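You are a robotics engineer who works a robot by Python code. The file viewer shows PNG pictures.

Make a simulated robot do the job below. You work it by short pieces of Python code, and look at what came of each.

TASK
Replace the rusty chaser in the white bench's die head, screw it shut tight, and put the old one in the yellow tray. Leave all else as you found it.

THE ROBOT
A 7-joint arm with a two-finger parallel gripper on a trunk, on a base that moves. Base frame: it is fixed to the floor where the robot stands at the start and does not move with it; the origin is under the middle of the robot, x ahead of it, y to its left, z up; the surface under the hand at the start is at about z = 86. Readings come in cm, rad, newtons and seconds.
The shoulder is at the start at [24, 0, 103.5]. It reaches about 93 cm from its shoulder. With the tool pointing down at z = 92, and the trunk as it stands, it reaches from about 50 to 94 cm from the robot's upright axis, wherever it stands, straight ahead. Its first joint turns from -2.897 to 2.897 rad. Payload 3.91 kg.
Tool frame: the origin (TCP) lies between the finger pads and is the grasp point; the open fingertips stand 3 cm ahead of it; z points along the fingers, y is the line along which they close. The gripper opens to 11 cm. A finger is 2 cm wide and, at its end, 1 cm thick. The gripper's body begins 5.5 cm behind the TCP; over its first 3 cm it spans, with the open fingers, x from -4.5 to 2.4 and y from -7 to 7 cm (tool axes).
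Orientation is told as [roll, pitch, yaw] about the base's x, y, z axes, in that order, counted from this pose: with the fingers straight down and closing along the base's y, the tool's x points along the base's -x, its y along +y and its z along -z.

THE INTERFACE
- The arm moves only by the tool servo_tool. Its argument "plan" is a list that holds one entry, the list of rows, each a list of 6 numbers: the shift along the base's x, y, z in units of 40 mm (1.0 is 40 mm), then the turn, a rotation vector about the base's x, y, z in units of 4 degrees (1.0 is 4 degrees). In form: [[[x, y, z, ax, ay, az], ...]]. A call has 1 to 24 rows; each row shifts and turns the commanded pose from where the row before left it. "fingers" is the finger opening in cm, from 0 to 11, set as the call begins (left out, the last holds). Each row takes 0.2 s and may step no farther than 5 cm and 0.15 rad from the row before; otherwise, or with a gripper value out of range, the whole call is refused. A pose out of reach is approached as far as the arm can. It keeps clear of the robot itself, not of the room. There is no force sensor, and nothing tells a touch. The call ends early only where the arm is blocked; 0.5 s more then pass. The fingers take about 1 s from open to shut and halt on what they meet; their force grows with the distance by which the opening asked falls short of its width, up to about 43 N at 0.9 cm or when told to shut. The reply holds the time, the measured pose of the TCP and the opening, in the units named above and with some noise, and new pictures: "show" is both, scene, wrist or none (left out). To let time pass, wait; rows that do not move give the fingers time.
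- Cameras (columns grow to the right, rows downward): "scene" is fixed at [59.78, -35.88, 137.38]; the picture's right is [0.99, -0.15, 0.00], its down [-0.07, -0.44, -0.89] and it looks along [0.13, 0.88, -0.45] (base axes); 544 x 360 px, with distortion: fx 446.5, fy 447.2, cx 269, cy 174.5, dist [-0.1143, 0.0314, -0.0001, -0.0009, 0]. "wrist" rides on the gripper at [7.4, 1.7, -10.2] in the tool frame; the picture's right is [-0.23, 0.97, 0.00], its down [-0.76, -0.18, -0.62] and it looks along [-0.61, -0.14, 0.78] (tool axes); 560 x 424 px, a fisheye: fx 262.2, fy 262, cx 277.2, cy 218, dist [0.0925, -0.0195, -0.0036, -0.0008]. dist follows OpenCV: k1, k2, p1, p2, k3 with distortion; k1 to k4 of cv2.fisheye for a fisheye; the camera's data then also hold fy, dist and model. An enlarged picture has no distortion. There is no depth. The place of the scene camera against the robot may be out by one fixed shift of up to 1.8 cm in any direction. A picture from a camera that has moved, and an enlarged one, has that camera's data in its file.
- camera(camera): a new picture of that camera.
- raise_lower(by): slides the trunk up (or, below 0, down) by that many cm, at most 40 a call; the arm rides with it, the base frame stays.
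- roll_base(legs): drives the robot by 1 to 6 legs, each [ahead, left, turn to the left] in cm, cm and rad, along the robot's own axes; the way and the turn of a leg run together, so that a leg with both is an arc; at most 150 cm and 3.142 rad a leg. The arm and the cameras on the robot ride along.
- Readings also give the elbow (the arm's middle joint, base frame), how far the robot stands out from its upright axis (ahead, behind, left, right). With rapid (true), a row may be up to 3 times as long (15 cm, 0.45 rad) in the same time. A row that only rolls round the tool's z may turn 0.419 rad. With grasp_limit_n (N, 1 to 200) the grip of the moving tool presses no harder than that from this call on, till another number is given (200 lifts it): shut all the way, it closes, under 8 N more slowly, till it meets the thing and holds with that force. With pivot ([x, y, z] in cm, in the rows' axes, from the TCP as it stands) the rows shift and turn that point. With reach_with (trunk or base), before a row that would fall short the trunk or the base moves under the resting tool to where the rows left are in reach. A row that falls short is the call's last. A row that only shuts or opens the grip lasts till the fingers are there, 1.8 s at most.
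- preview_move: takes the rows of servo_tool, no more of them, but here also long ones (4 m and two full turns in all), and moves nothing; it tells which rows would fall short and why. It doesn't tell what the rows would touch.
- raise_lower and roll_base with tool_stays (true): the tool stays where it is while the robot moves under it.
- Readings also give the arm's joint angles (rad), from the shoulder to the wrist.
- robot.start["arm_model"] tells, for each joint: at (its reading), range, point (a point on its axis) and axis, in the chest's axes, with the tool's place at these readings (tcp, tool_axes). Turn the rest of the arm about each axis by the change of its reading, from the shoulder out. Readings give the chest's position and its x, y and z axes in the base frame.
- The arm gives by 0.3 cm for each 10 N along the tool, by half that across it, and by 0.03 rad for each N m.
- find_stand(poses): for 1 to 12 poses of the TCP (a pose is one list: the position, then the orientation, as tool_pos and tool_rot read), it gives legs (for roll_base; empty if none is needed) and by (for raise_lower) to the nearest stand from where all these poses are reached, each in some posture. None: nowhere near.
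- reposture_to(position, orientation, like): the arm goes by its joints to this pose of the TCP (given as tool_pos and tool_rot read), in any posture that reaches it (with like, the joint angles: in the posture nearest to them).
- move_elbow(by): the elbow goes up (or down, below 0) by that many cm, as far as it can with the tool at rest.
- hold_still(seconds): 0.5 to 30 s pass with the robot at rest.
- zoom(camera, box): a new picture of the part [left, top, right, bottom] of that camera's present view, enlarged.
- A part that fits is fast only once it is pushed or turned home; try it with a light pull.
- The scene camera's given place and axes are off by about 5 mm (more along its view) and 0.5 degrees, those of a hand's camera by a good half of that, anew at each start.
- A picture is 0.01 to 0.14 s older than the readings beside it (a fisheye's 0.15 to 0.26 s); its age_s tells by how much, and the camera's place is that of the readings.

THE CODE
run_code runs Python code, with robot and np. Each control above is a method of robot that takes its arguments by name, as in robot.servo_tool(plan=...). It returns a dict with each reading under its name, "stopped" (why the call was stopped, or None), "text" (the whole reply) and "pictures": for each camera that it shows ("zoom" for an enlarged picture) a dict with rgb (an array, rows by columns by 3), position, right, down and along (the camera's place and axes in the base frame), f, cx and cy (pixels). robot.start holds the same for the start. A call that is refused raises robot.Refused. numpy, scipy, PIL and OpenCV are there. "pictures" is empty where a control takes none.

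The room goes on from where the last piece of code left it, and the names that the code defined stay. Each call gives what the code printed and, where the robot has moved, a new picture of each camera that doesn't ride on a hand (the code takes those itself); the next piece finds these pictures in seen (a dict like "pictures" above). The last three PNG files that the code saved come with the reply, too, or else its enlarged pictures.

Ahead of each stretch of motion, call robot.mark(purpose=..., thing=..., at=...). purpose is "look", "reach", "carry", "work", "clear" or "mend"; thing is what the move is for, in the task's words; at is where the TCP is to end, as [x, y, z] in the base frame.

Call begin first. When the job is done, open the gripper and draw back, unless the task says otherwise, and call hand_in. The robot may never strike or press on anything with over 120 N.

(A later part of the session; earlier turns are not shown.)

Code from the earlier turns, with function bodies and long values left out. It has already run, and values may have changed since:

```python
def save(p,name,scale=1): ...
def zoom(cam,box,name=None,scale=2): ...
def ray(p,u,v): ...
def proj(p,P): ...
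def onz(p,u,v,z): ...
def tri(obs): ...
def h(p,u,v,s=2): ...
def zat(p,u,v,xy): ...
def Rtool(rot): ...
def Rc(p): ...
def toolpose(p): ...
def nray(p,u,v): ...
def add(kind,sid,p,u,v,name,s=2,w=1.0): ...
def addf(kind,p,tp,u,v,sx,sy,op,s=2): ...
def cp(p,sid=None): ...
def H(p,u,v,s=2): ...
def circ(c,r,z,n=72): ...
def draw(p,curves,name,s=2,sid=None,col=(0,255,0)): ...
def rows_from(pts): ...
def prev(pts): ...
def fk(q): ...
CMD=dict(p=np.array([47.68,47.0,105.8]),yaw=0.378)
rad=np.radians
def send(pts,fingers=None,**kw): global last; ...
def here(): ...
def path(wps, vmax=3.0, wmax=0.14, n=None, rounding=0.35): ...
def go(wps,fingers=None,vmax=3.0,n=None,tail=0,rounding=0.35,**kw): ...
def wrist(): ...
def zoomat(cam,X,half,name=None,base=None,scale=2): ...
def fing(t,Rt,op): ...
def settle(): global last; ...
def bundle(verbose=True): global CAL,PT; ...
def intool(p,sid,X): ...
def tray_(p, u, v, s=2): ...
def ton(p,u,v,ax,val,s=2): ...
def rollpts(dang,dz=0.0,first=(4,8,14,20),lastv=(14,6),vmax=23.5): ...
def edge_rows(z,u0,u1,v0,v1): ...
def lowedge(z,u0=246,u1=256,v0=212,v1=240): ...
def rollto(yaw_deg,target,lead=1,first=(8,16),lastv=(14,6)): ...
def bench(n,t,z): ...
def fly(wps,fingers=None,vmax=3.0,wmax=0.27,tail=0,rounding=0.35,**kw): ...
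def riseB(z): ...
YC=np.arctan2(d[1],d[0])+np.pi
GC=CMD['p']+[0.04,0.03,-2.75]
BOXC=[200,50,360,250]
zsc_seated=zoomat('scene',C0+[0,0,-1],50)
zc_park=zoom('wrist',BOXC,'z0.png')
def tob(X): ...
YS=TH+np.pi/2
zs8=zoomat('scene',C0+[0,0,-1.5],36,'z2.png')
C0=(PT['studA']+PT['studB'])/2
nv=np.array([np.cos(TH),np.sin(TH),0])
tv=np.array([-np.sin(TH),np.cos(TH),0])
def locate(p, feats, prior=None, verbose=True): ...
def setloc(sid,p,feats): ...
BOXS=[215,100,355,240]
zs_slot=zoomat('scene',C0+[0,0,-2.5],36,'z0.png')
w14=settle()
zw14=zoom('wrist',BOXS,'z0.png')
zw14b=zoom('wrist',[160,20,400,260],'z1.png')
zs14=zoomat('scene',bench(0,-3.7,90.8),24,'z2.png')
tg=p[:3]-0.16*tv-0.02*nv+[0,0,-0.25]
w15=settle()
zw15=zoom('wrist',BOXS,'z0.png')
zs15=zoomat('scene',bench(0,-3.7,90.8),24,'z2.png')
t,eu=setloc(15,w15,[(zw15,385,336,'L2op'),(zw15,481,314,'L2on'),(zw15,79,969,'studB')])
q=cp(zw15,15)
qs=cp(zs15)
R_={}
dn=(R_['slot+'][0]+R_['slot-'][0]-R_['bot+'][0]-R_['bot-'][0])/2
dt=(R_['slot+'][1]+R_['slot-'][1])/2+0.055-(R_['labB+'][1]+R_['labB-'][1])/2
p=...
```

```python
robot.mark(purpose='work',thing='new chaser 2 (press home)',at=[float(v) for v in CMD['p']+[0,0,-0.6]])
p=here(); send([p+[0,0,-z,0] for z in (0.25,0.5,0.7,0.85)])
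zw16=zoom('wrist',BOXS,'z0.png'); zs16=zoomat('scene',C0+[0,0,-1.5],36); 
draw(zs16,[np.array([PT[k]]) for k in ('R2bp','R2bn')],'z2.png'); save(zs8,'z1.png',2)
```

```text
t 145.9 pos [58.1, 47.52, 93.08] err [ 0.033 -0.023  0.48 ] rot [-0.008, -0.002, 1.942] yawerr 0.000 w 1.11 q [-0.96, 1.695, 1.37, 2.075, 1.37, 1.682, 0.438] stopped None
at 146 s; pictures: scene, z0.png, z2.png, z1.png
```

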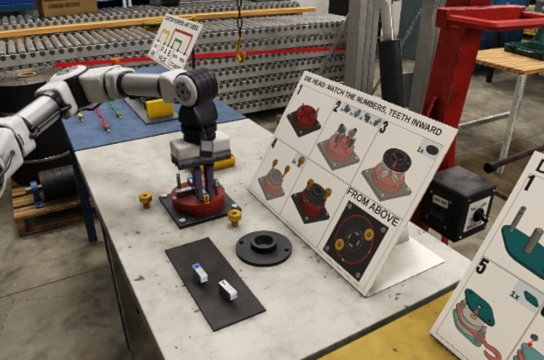

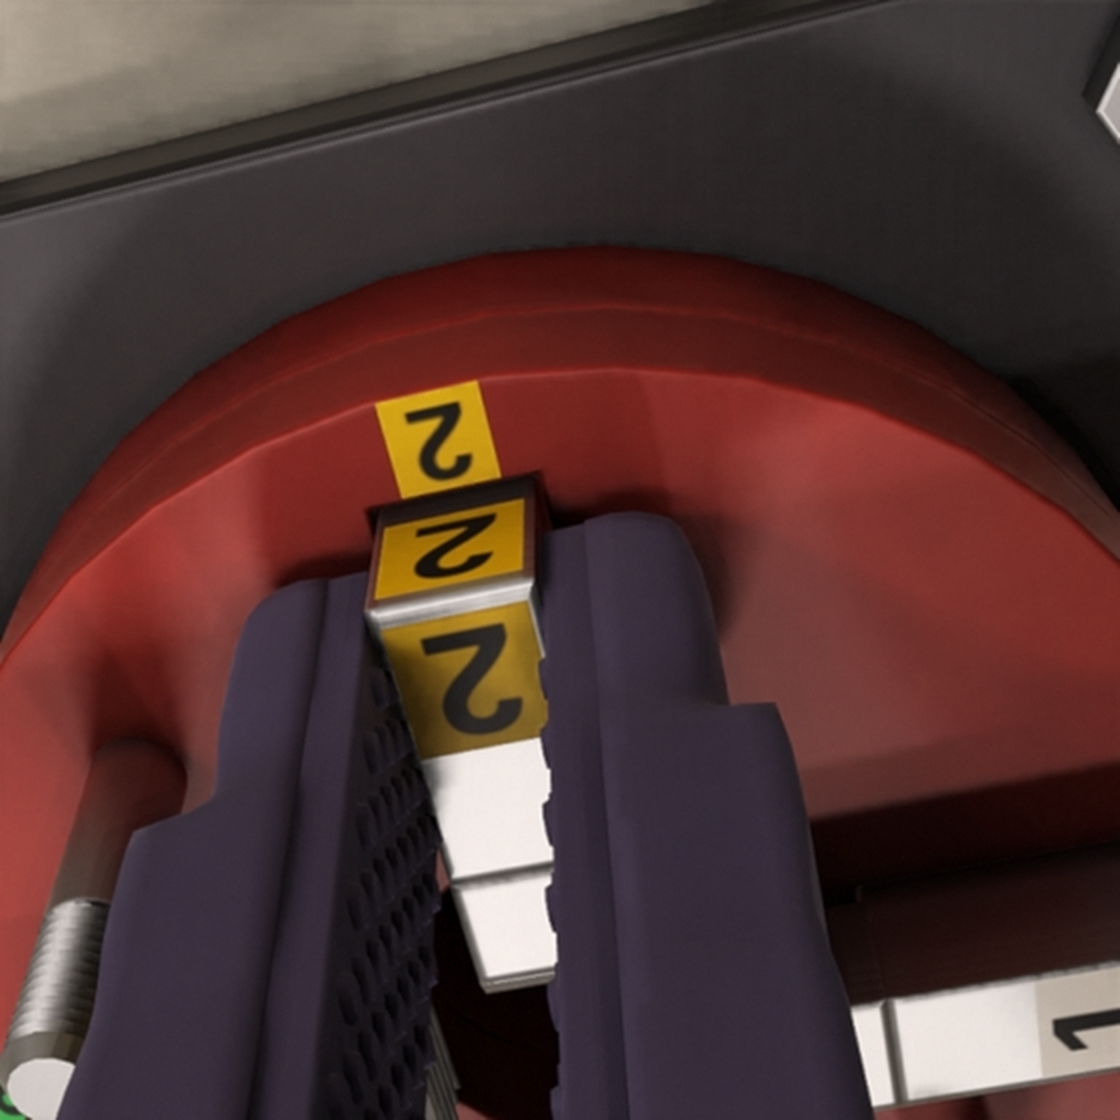

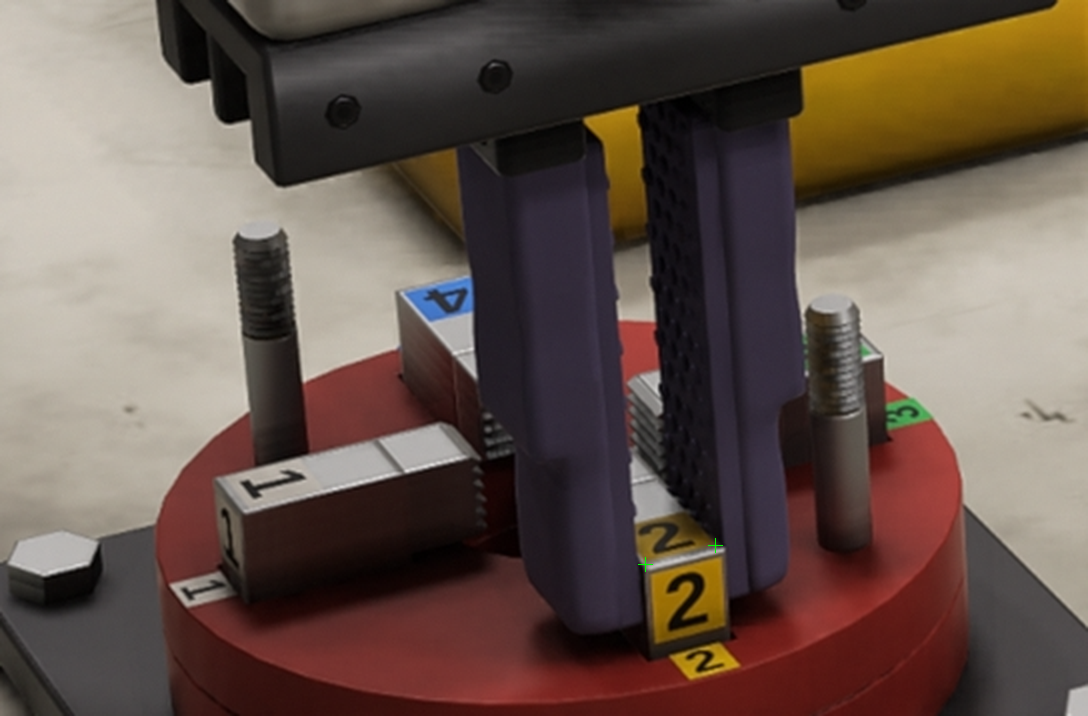

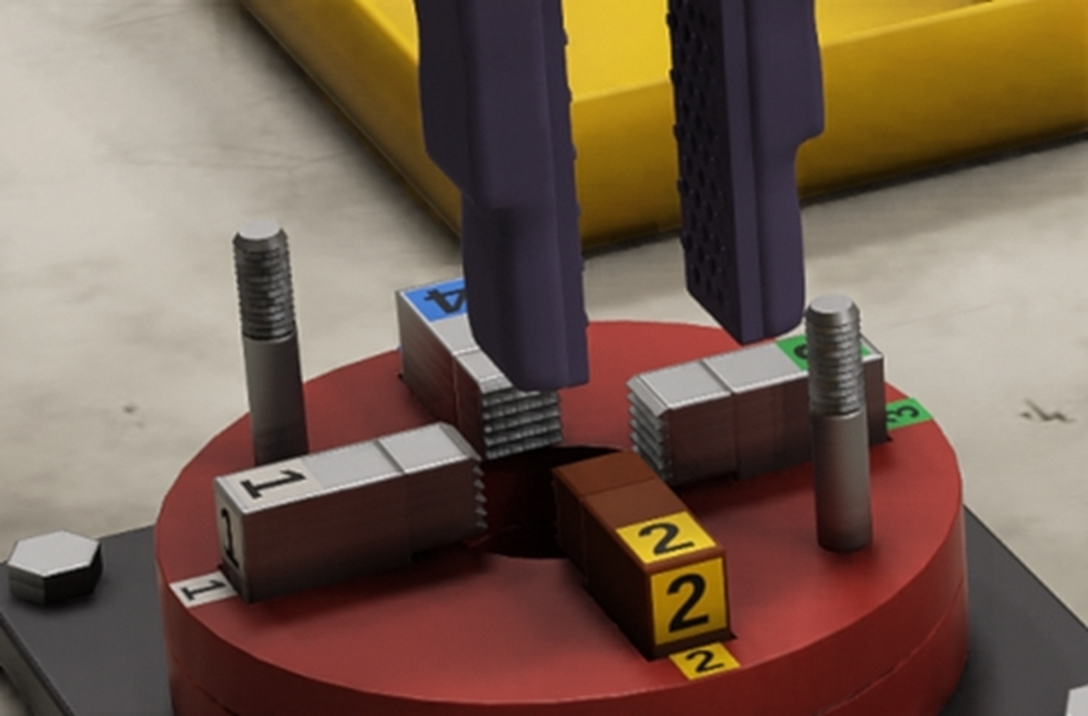

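```python
robot.mark(purpose='clear',thing='new chaser 2',at=[float(v) for v in CMD['p']+[0,0,4.8]])
p=here(); p[:3]+=[0,0,0.35]; send([p])
p2=p.copy(); p2[:3]+=-0.05*nv
send([p]+[p2+[0,0,z,0] for z in (0.6,1.8,3.3,4.5)],fingers=1.9)
robot.mark(purpose='reach',thing='die head cover',at=[68.6,33.08,90.2])
p=here()
go([(p[0]+0.6,p[1]-1.0,98.6,YS+0.05),(68.55,33.1,96.5,YC),(68.55,33.1,92.4,YC)],fingers=6.4,vmax=2.8,rounding=0.45)
w17=settle(); zw17=zoom('wrist',BOXC,'z0.png'); zs17=zoomat('scene',C0+[0,0,-2.5],36,'z1.png'); zs17b=zoomat('scene',[68.6,33.1,88],55,'z2.png')
```

```text
t 146.4 pos [58.12, 47.53, 93.09] err [ 0.053 -0.013  0.14 ] rot [-0.003, -0.004, 1.941] yawerr -0.001 w 1.11 q [-0.958, 1.696, 1.37, 2.073, 1.367, 1.684, 0.438] stopped None
t 148.3 pos [58.02, 47.38, 97.59] err [-0.001 -0.144  0.14 ] rot [-0.003, -0.002, 1.941] yawerr -0.001 w 1.92 q [-0.956, 1.773, 1.3, 2.032, 1.269, 1.717, 0.452] stopped None
t 150.8 pos [68.54, 33.06, 92.59] err [-0.01 -0.04  0.19] rot [-0.004, -0.004, 2.727] yawerr -0.001 w 6.42 q [-0.469, 1.855, 1.56, 1.761, 1.29, 1.531, -0.494] stopped None
rest: pos [68.54, 33.08, 92.58] err [-0.01 -0.02  0.18] rot [-0.004, -0.002, 2.727] w 6.42
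at 151 s; pictures: scene, z0.png, z1.png, z2.png
```

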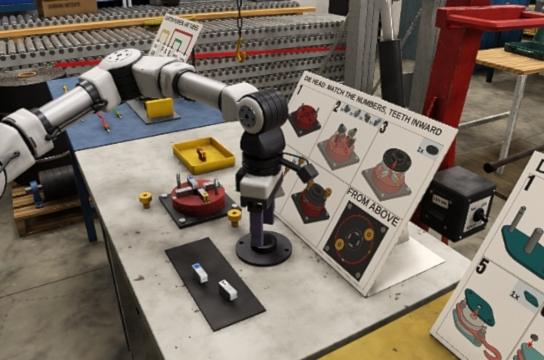

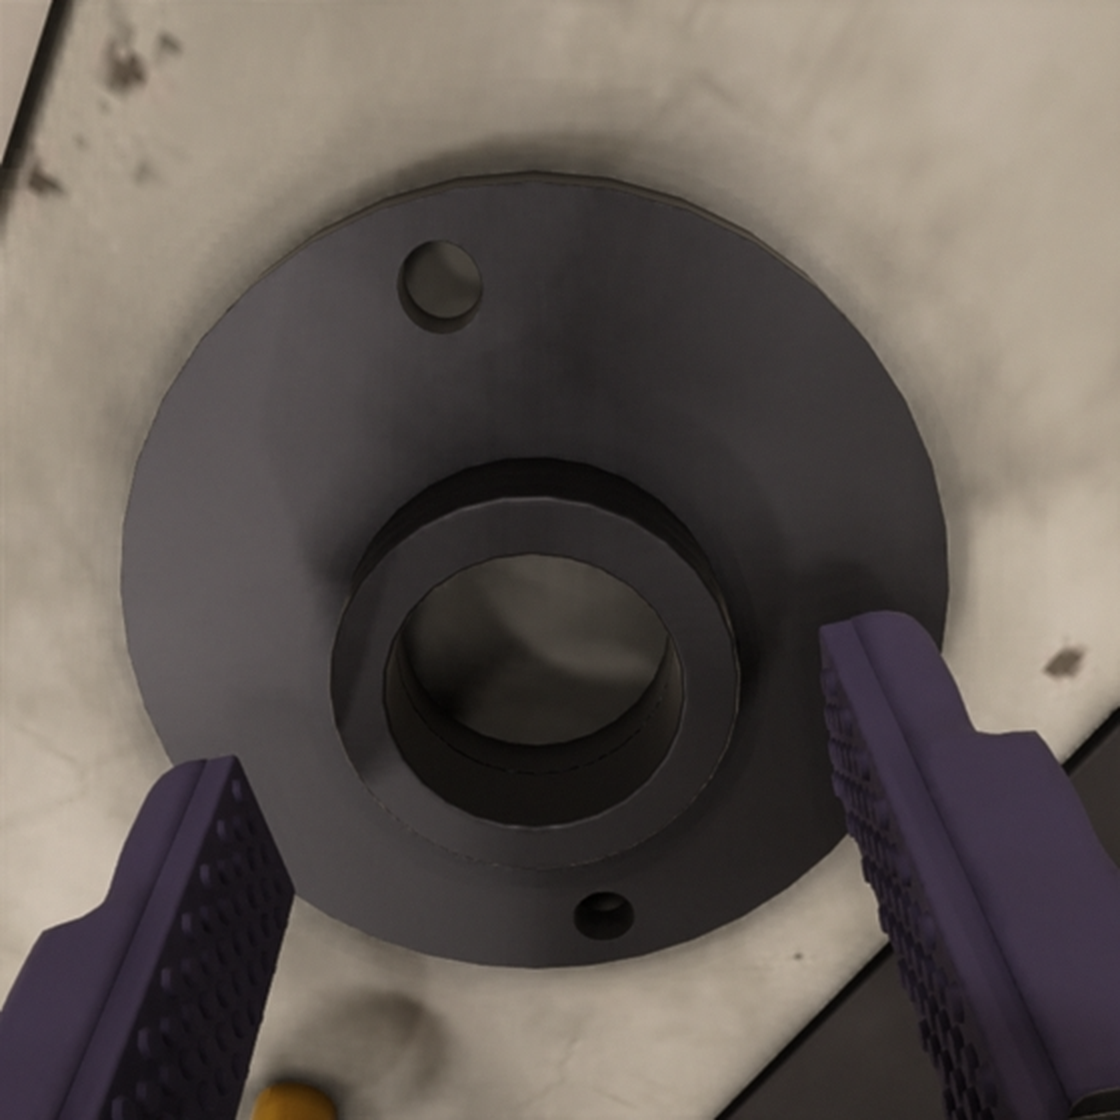

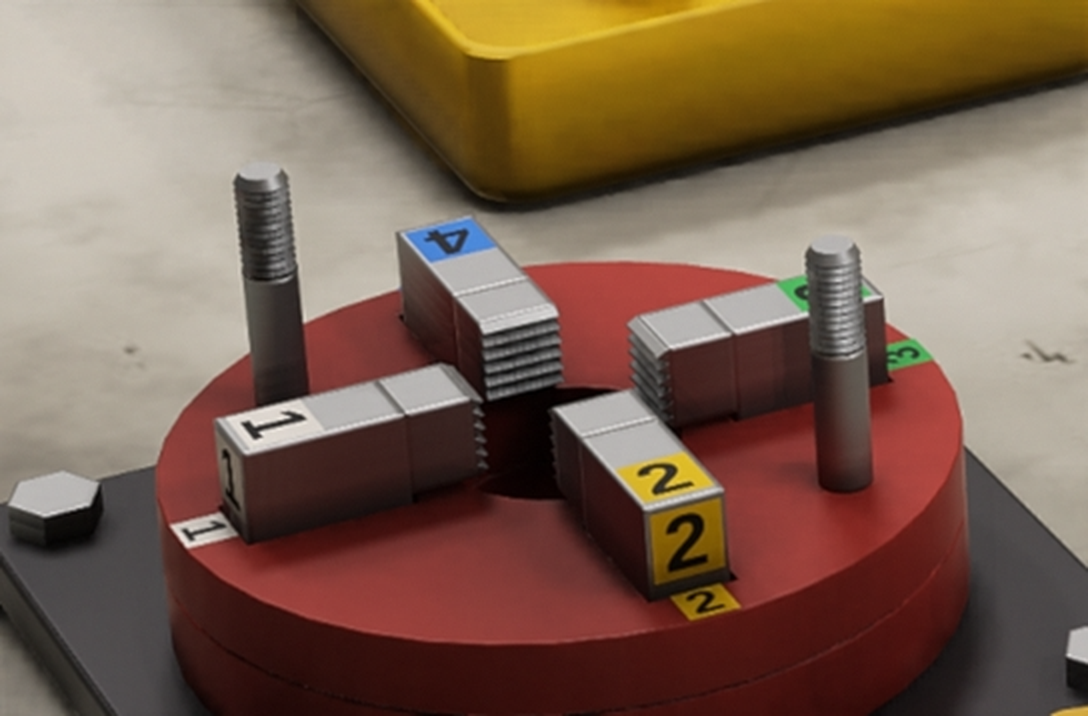

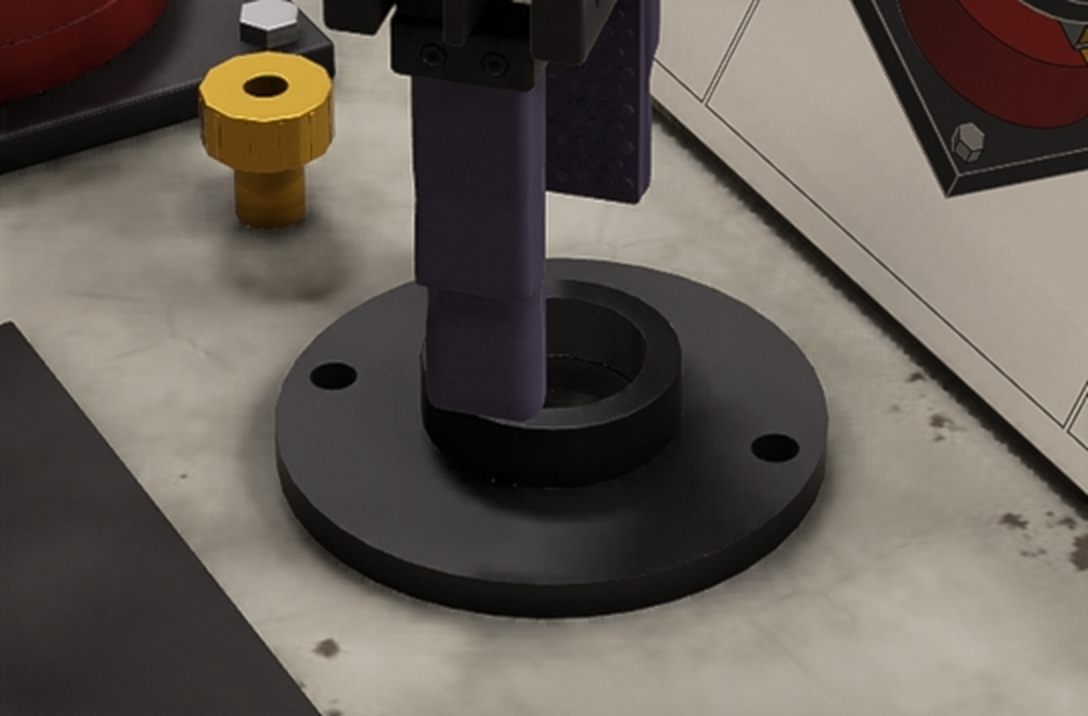

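```python
from scipy.optimize import brentq
def holes(p,a_,b_,L=8.83):
    z=brentq(lambda z:np.linalg.norm(ton(p,*a_,2,z)-ton(p,*b_,2,z))-L,0,12)
    A_,B_=ton(p,*a_,2,z),ton(p,*b_,2,z); c=(A_+B_)/2; ang=np.degrees(np.arctan2(A_[1]-B_[1],A_[0]-B_[0])); return c,ang
ref=holes(zc_park,(428,348),(615,1023)); now=holes(zw17,(440,286),(604,916)); print(ref,now)
Rt=Rtool([0,0,CMD['yaw']]); d=Rt@(now[0]-ref[0]); print(d)
```

```text
(array([0.073, 0.012, 3.374]), np.float64(-0.2225744845983587)) (array([ 0.161, -0.019,  5.738]), np.float64(0.023490717636406443))
[ 0.093 -0.008 -2.363]
at 151 s; pictures: none, as the robot has not moved
```

```python
P17=CMD['p']+[0.13,-0.02,-2.36]
go([(*P17,YC+rad(0.15))],n=4)
send([here()]*2,fingers=0)
zw18=zoom('wrist',BOXC,'z1.png')
robot.mark(purpose='carry',thing='die head cover',at=[float(v) for v in GC])
p=here()
go([(p[0],p[1],99.6,YC),(GC[0],GC[1],100.4,YC),(GC[0],GC[1],98.05,YC)],vmax=2.8,rounding=0.42)
w19=settle(); zw19=zoom('wrist',BOXC,'z0.png'); zw19b=zoom('wrist',[160,20,400,260],'z1.png'); zs19=zoomat('scene',C0+[0,0,-0.5],40,'z2.png')
```

```text
t 152.4 pos [68.59, 33.16, 90.11] err [-0.09  0.08  0.07] rot [-0.004, -0.004, 2.727] yawerr -0.003 w 6.42 q [-0.466, 1.826, 1.599, 1.772, 1.326, 1.497, -0.497] stopped None
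t 153.6 pos [68.61, 33.14, 90.12] err [-0.07  0.06  0.08] rot [-0.002, -0.004, 2.727] yawerr -0.003 w 4.94 q [-0.466, 1.824, 1.599, 1.77, 1.326, 1.497, -0.496] stopped None
t 156.8 pos [56.56, 51.01, 98.14] err [-0.181 -0.095  0.09 ] rot [-0.004, -0.004, 2.726] yawerr -0.002 w 4.94 q [-1.073, 1.859, 1.333, 2.03, 1.208, 1.651, -0.209] stopped None
rest: pos [56.59, 51.03, 98.15] err [-0.151 -0.075  0.1  ] rot [-0.002, -0.004, 2.727] w 4.94
at 157 s; pictures: scene, z0.png, z1.png, z2.png
```

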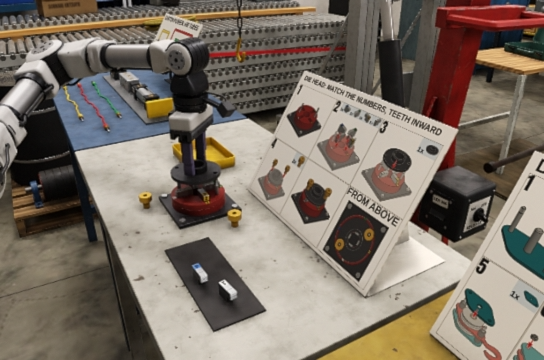

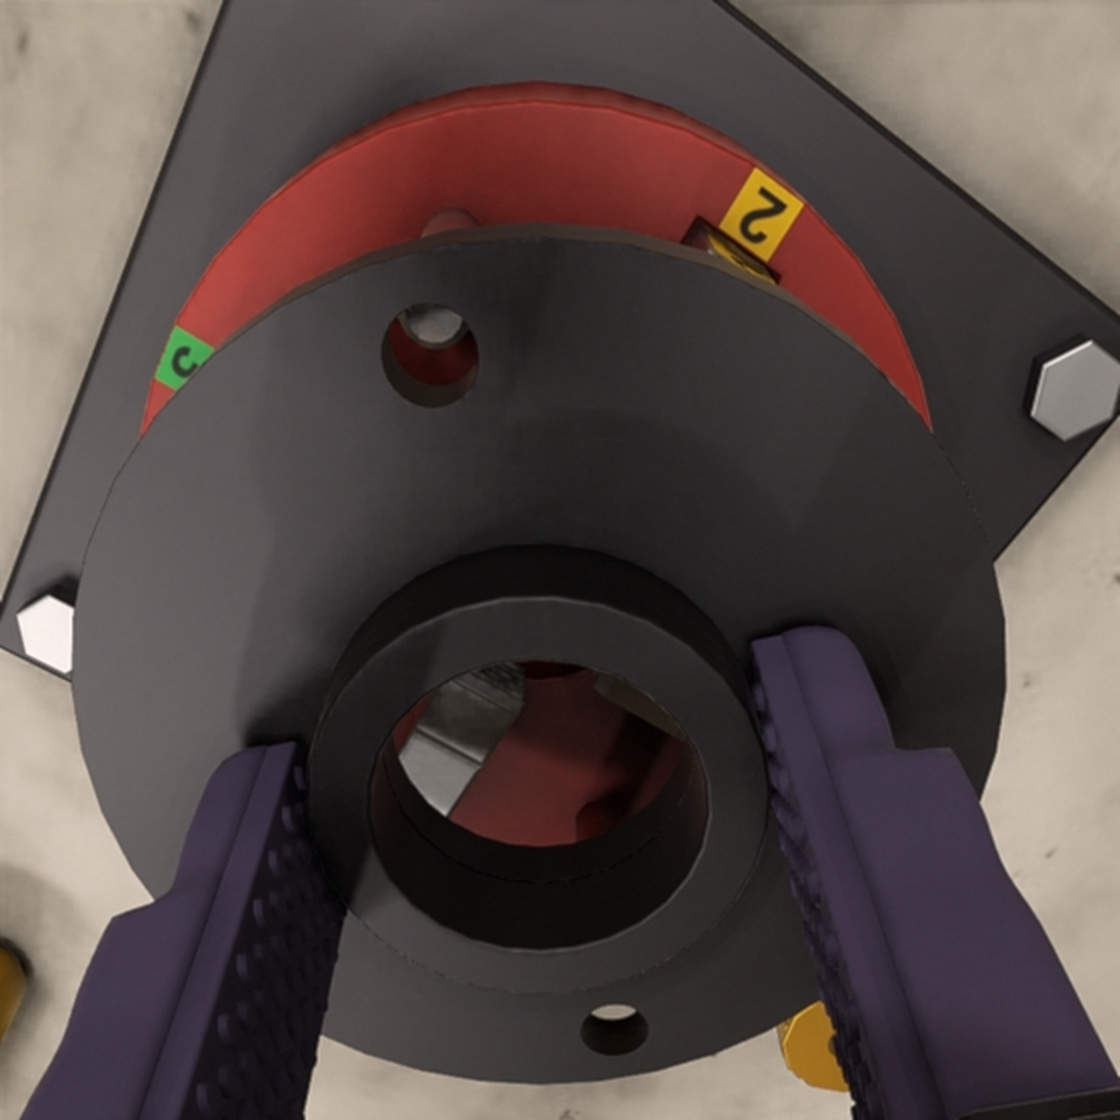

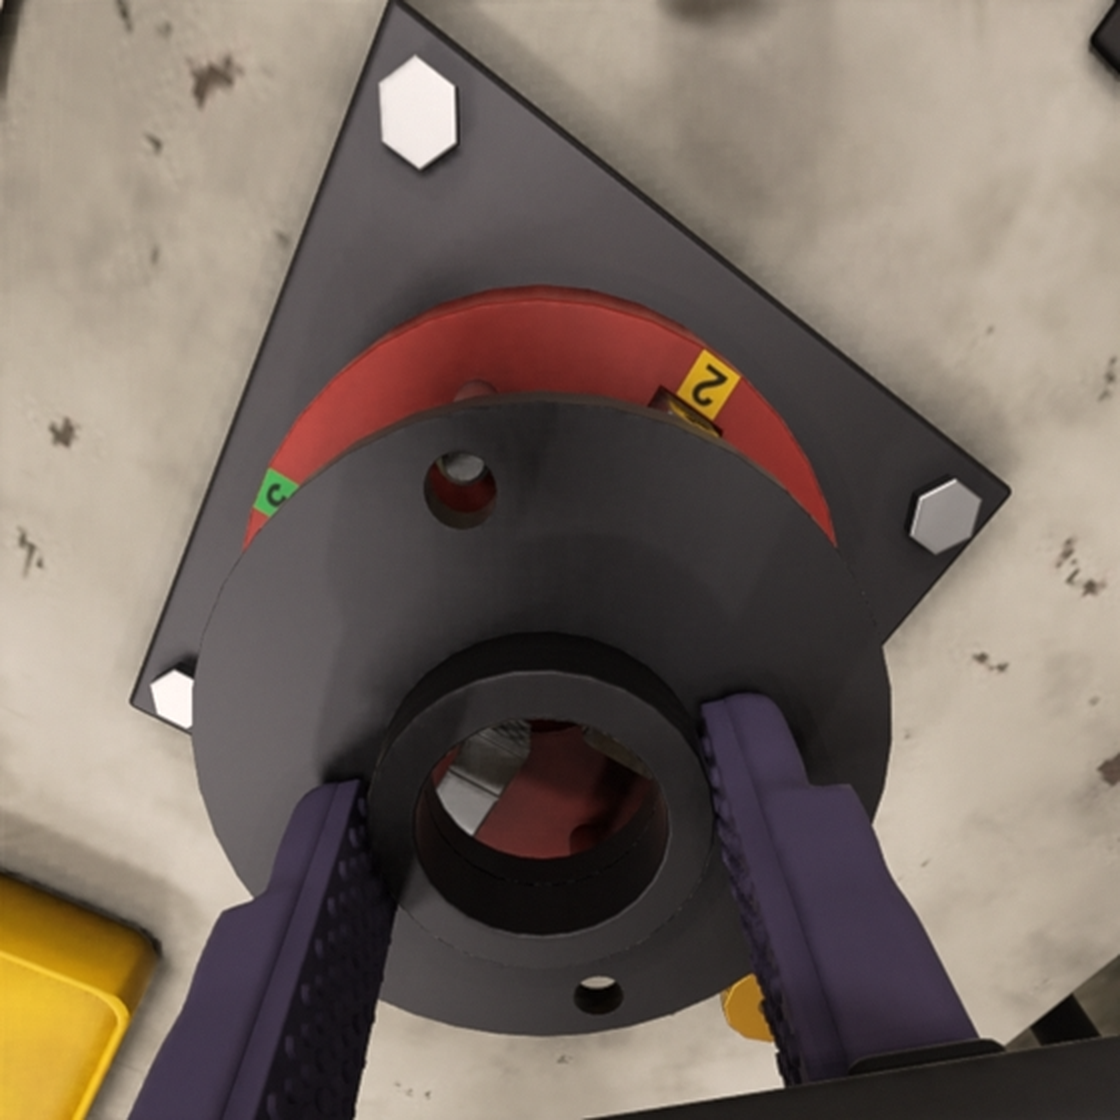

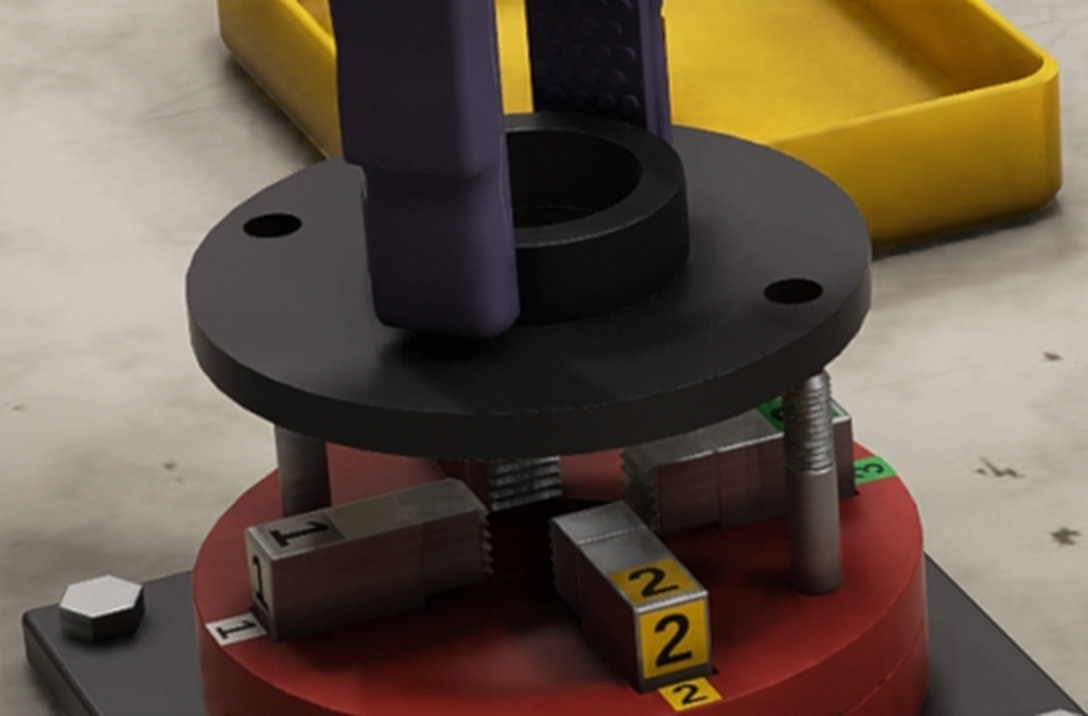

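```python
t,eu=setloc(19,w19,[(zw19,754,167,'L2op'),(zw19,803,205,'L2on'),(zw19b,417,112,'boltFR'),(zw19b,945,517,'boltNR'),(zw19b,1011,491,'plNR'),(zw19,1076,391,'boltNR')])
q=cp(zw19,19); qs=cp(zs19)
hB,e1=tri([h(q,430.5,355),h(qs,793,291)]); hA,e2=tri([h(q,615,1029),h(qs,272,225)]); print(hB,e1,hA,e2,np.linalg.norm(hA-hB))
print('dB',PT['studB']-hB,'dA',PT['studA']-hA)
print('stud B predicted',(proj(q,PT['studB'])[0]+.5)*2-.5)
dc=(PT['studA']+PT['studB']-hA-hB)/2; da=np.arctan2(*(PT['studB']-PT['studA'])[1::-1])-np.arctan2(*(hB-hA)[1::-1]); print(dc,np.degrees(da))
print(holes(zw19,(430.5,355),(615,1029)))
```

```text
loc [-0.01 -0.    0.05] maxres 0.9 tool [56.636 51.115 98.038] bench [-0.104  0.071 98.038] deg [  0.038  -0.065 156.09 ]
[60.692 49.295 94.789] [0.0, 0.0] [52.625 52.868 94.774] [0.01, 0.01] 8.822795262007686
dB [ 0.121  0.008 -1.37 ] dA [ 0.081  0.002 -1.376]
stud B predicted [431.477 311.722]
[ 0.101  0.005 -1.373] 0.14258815149496437
(array([0.022, 0.012, 3.31 ]), np.float64(-0.04797351174469315))
at 157 s; pictures: none, as the robot has not moved
```

```python
p=here(); p[:3]+=[0.11,0.005,0]; p[3]+=rad(0.14)
send([p+[0,0,-z,0] for z in (0.1,0.3,0.55,0.8,1.05,1.2)])
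zw20=zoom('wrist',BOXC,'z0.png'); zs20=zoomat('scene',C0+[0,0,-0.5],40,'z2.png')
```

```text
t 158.8 pos [56.76, 51.11, 96.98] err [-0.091  0.     0.13 ] rot [-0.002, -0.004, 2.727] yawerr -0.003 w 4.94 q [-1.066, 1.847, 1.356, 2.033, 1.227, 1.637, -0.213] stopped None
at 159 s; pictures: scene, z0.png, z2.png
```

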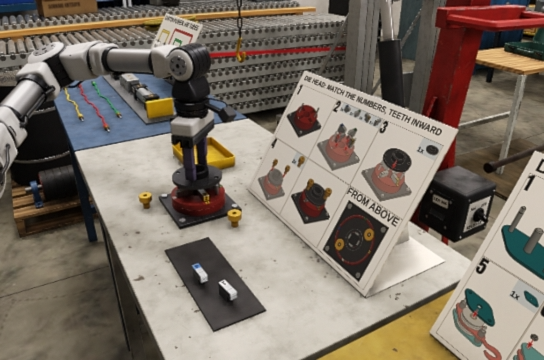

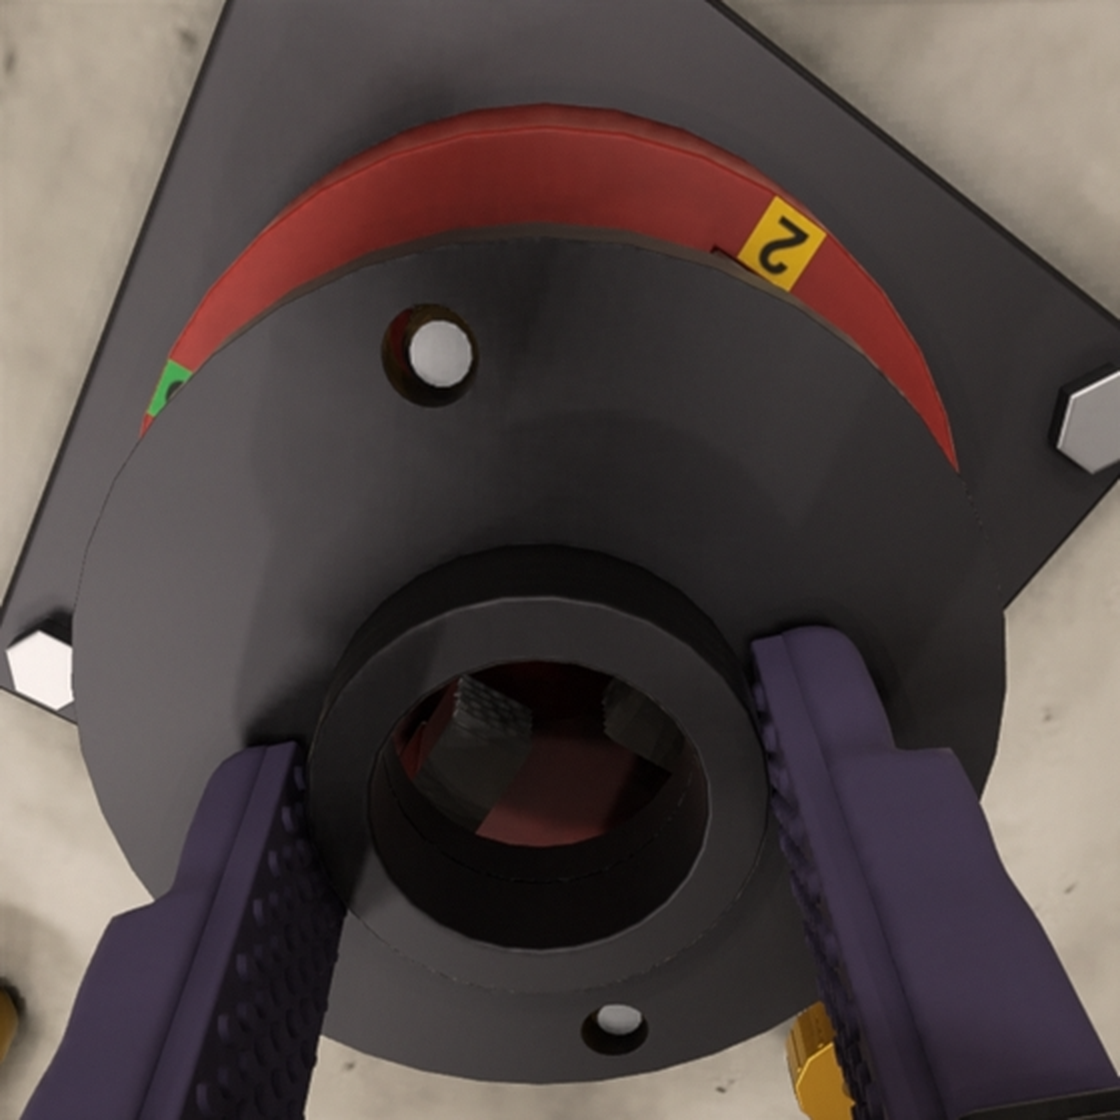

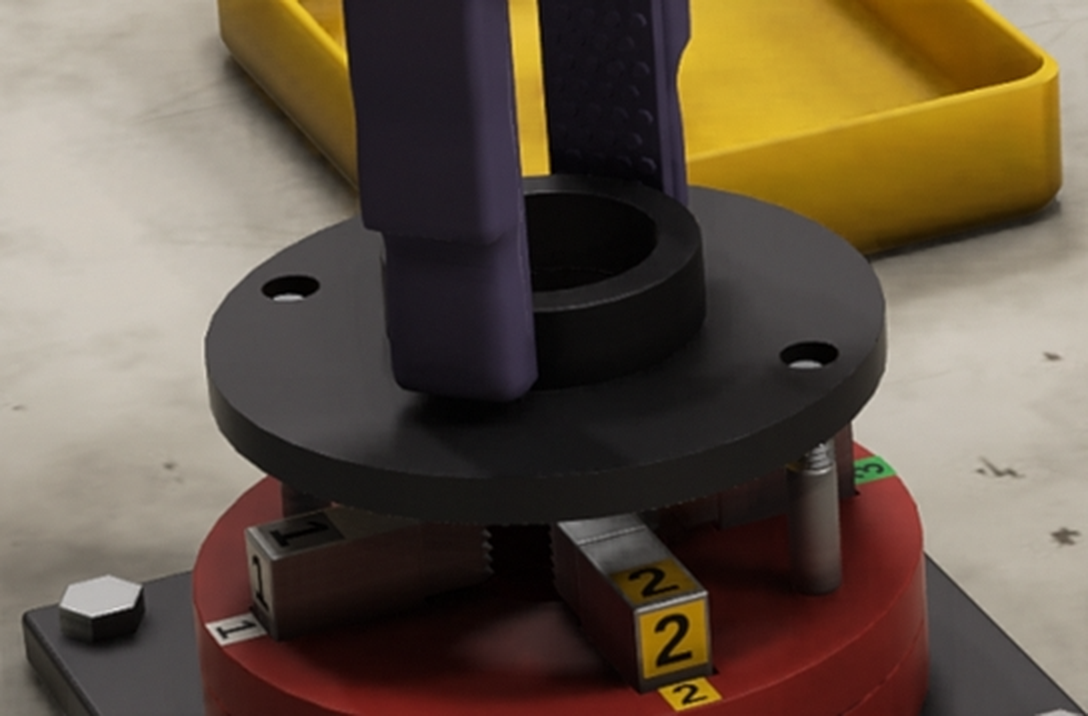

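```python
p=here(); p[:3]+=[-0.04,-0.04,0]
send([p+[0,0,-z,0] for z in (0.3,0.8,1.3,1.7,1.95,2.15)])
zw21=zoom('wrist',BOXC,'z0.png'); zs21=zoomat('scene',C0+[0,0,-1],50,'z2.png'); save(zsc_seated,'z1.png',2)
```

```text
t 160.3 pos [56.62, 51.06, 95.21] err [-0.191 -0.01   0.51 ] rot [-0.004, -0.004, 2.727] yawerr -0.003 w 4.94 q [-1.07, 1.826, 1.391, 2.056, 1.262, 1.609, -0.22] stopped None
at 160 s; pictures: scene, z0.png, z2.png, z1.png
```

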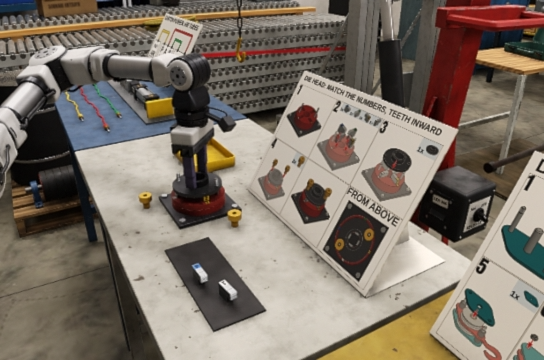

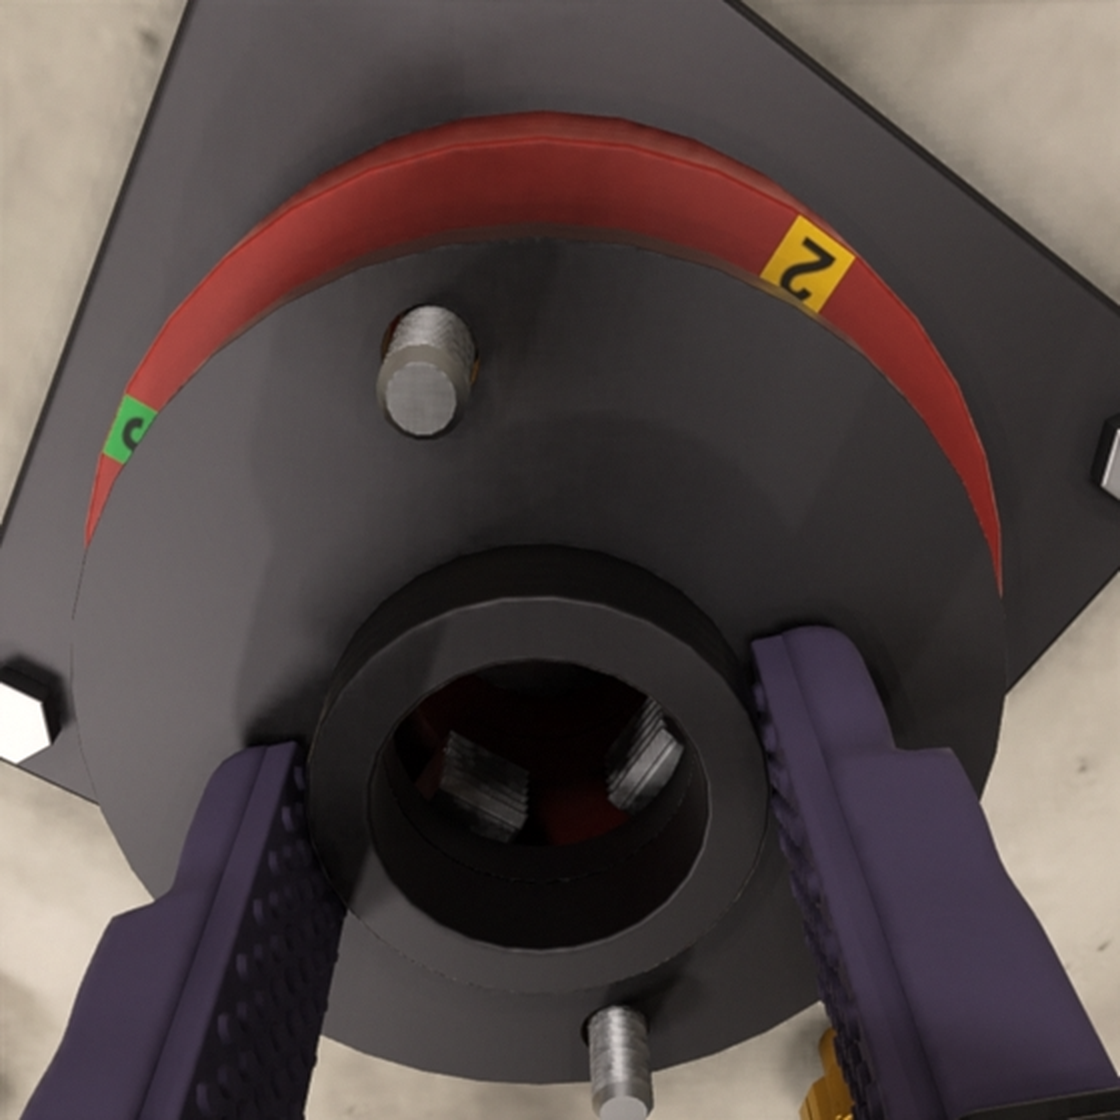

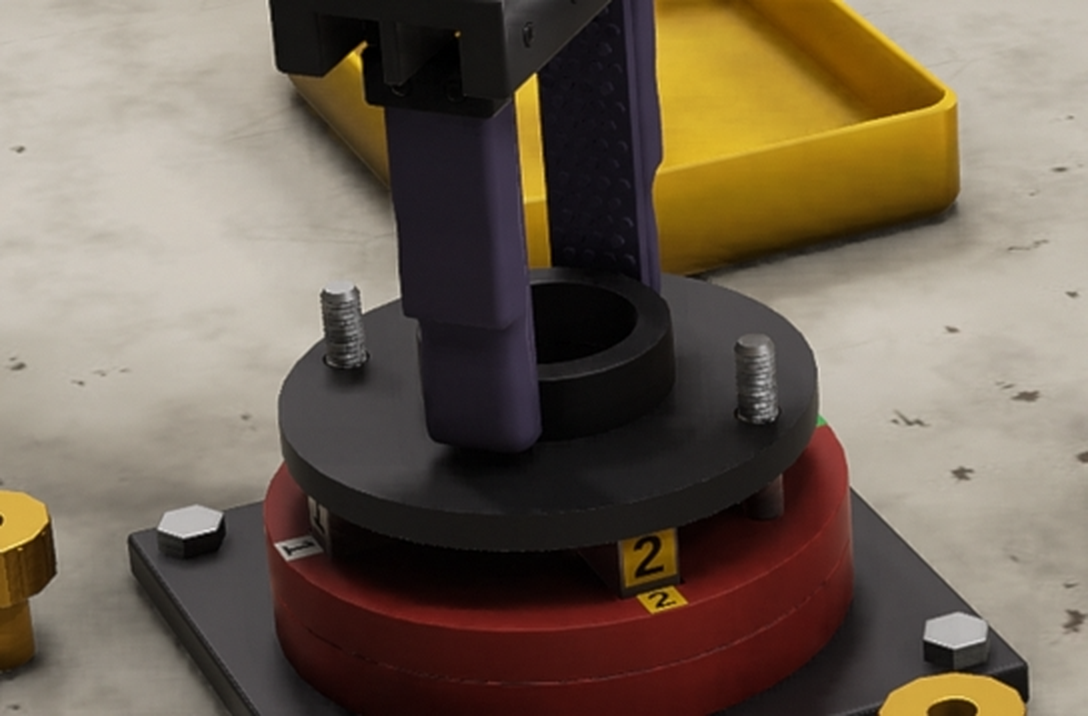

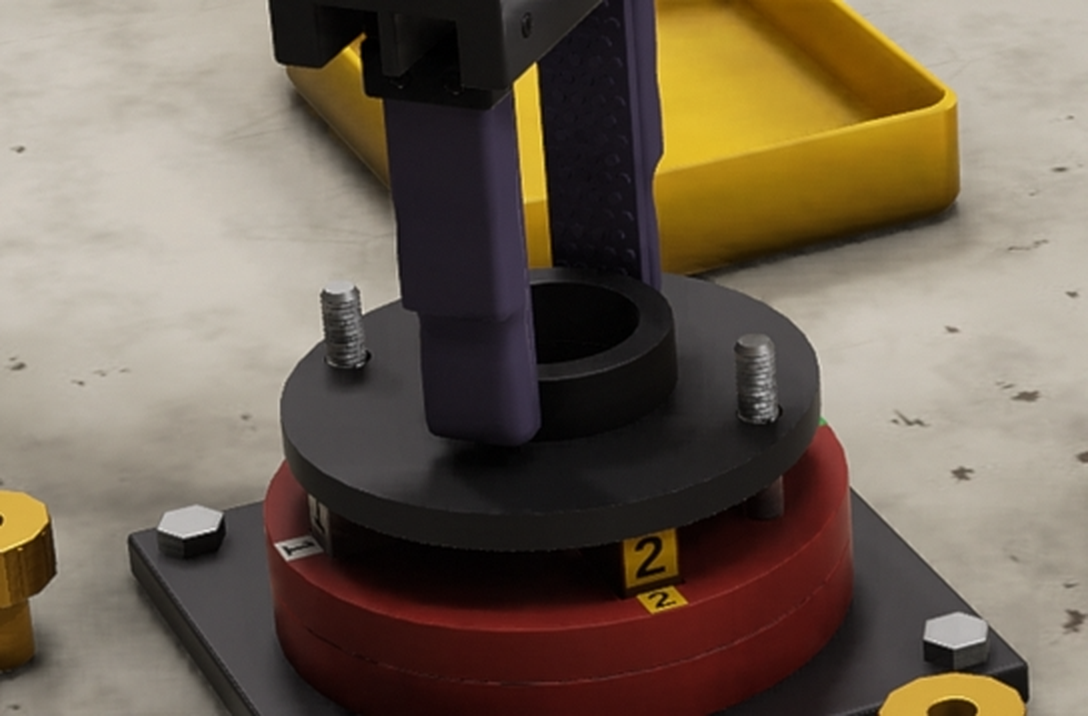

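```python
robot.mark(purpose='clear',thing='die head cover',at=[float(v) for v in CMD['p']+[0,0,3.8]])
p=here(); p[:3]+=[0,0,0.4]; send([p])
send([p]+[p+[0,0,z,0] for z in (0.6,1.8,3.0)],fingers=6.0)
pb=PT['parkB']
robot.mark(purpose='reach',thing='far thumb nut',at=[float(pb[0]),float(pb[1]),90.75])
go([(pb[0],pb[1],98.6,rad(205)),(pb[0],pb[1],93.1,rad(220))],fingers=4.2,vmax=2.4,rounding=0.45)
w22=settle(); BOXN=[222,120,342,240]; zw22=zoom('wrist',BOXN,'z0.png'); zw22b=zoom('wrist',[160,20,420,280],'z1.png')
```

```text
t 160.7 pos [56.62, 51.06, 95.21] err [-0.191 -0.01   0.11 ] rot [-0.002, -0.004, 2.727] yawerr -0.003 w 4.94 q [-1.072, 1.826, 1.389, 2.058, 1.262, 1.609, -0.22] stopped None
t 162.4 pos [56.64, 51.06, 98.28] err [-0.171 -0.01   0.18 ] rot [-0.002, -0.002, 2.727] yawerr -0.003 w 6.04 q [-1.07, 1.862, 1.333, 2.023, 1.206, 1.651, -0.208] stopped None
t 165.0 pos [63.95, 42.17, 93.07] err [-0.007  0.139 -0.03 ] rot [-0.002, -0.001, -2.44] yawerr 0.003 w 4.24 q [-0.75, 1.878, 1.517, 1.911, 1.26, 1.52, -1.484] stopped None
rest: pos [63.96, 42.18, 93.11] err [0.003 0.149 0.01 ] rot [-0.002, -0.001, -2.442] w 4.24
at 165 s; pictures: scene, z0.png, z1.png
```

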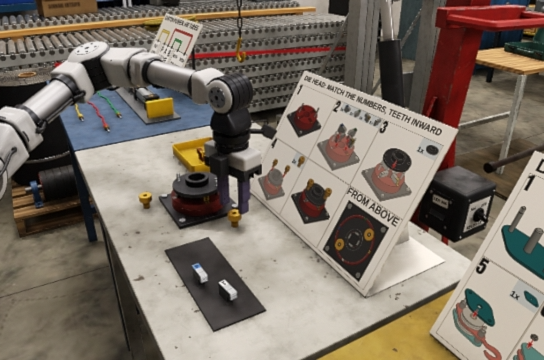

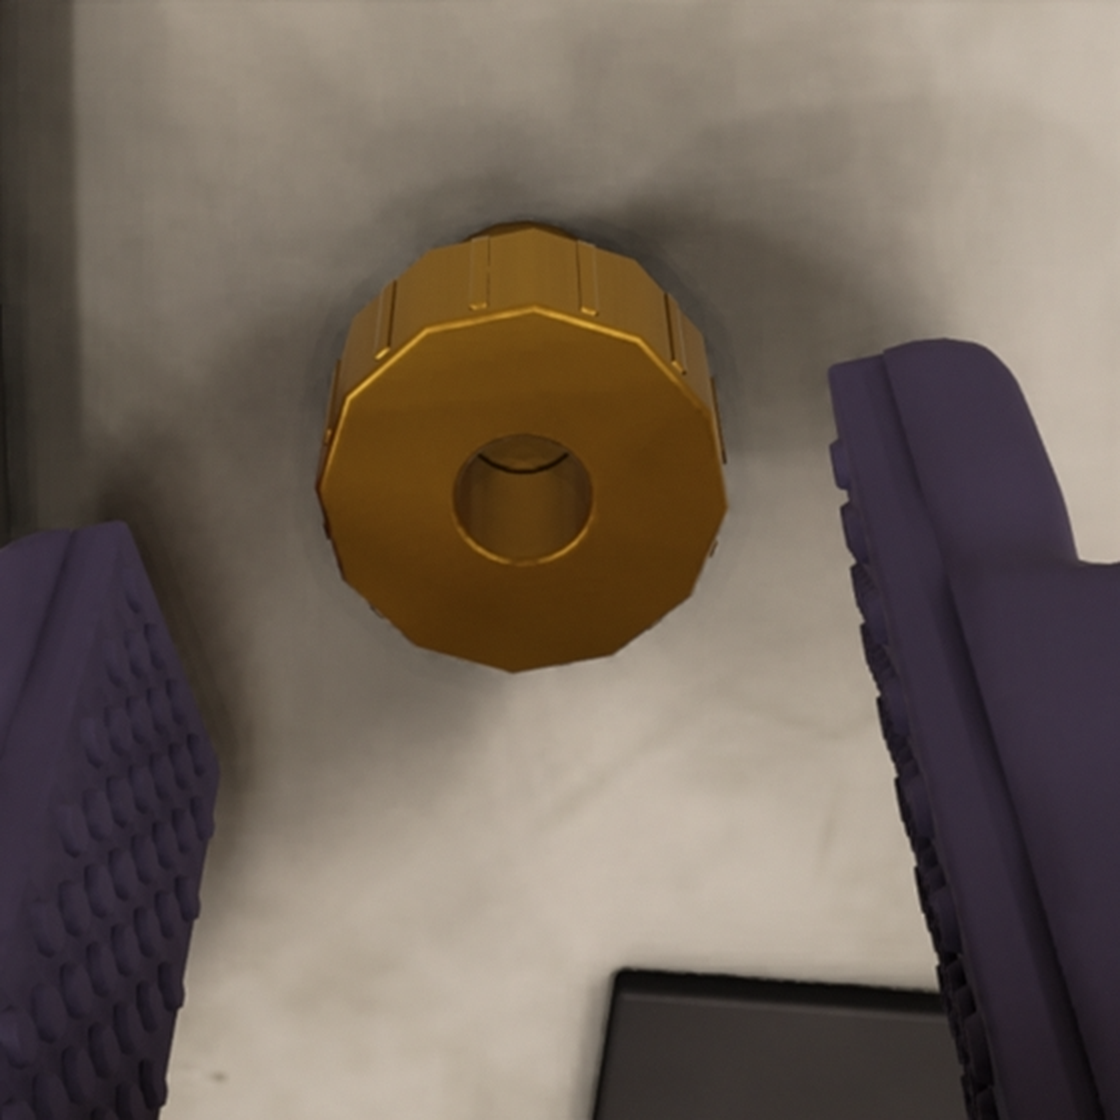

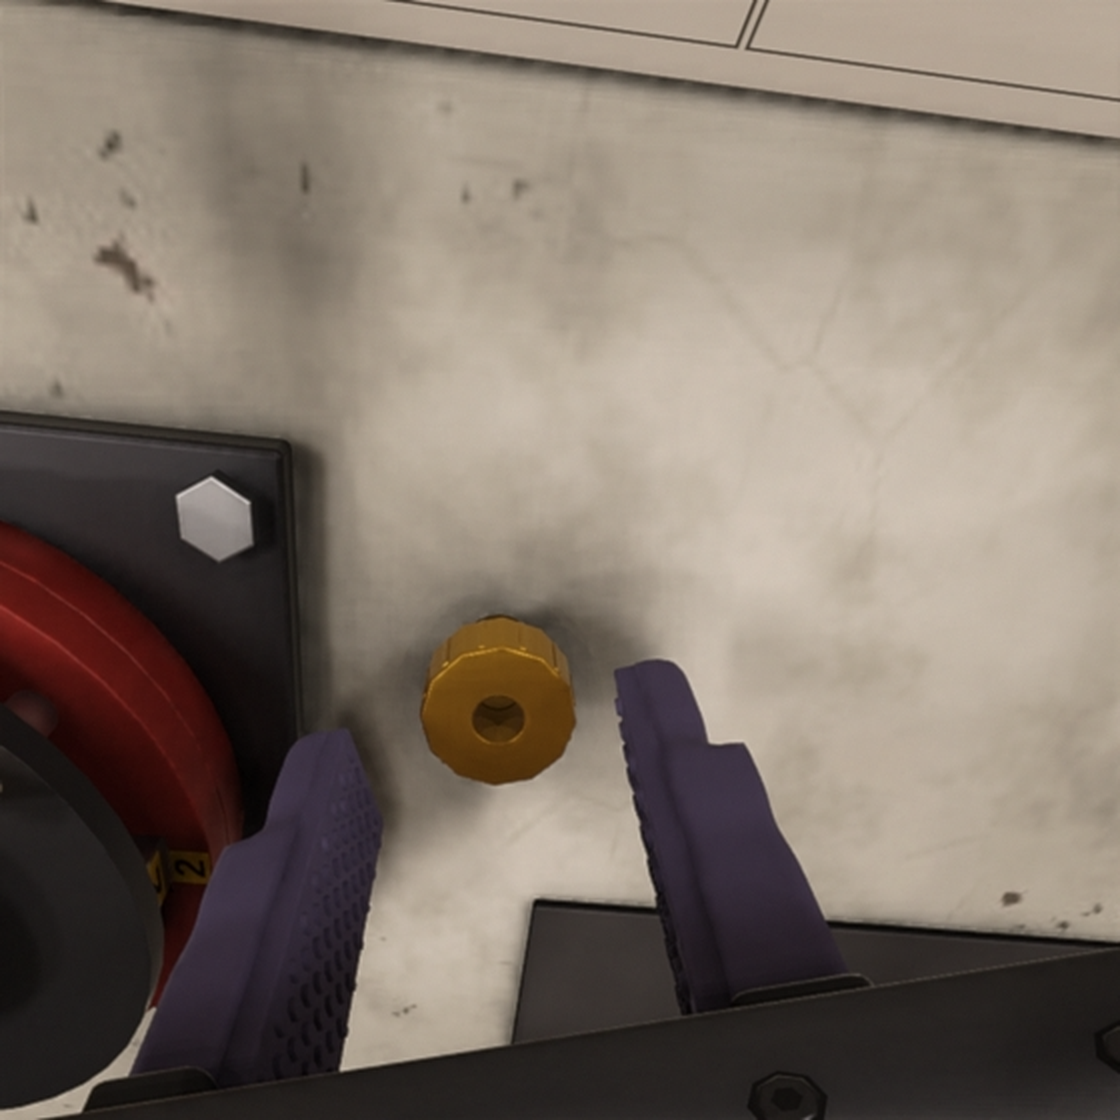

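```python
def nutfit(p,vs,R=1.39):
    def rr(z):
        Q=np.array([ton(p,*v,2,z) for v in vs]); c=Q.mean(0); return Q,c,np.linalg.norm(Q-c,axis=1).mean()
    z=brentq(lambda z:rr(z)[2]-R,-2,12); Q,c,_=rr(z); a=np.degrees(np.arctan2(Q[:,1]-c[1],Q[:,0]-c[0]))%30
    return c,a.mean()
t,eu=setloc(22,w22,[(zw22,523,499,'parkB'),(zw22b,214,519,'boltFR'),(zw22b,535,905,'m4'),(zw22b,1011,898,'T_s1')])
print(PT['parkB']-t)
print(nutfit(zw22,[(534,307),(641,337),(712,412),(728,507),(692,597),(615,656),(514,672),(414,645),(343,578),(320,487),(347,397),(427,329)]))
print(ton(zw22,523,499,2,t[2]-PT['parkB'][2]))
```

```text
loc [ 0.1  -0.06  0.1 ] maxres 1.7 tool [63.882 42.121 93.071] bench [  3.388 -10.938  93.071] deg [  -0.096   -0.034 -139.919]
[ 0.075 -0.089 -3.966]
(array([-0.097,  0.105,  4.181]), np.float64(16.409669537119044))
[0.013 0.125 3.966]
at 165 s; pictures: none, as the robot has not moved
```

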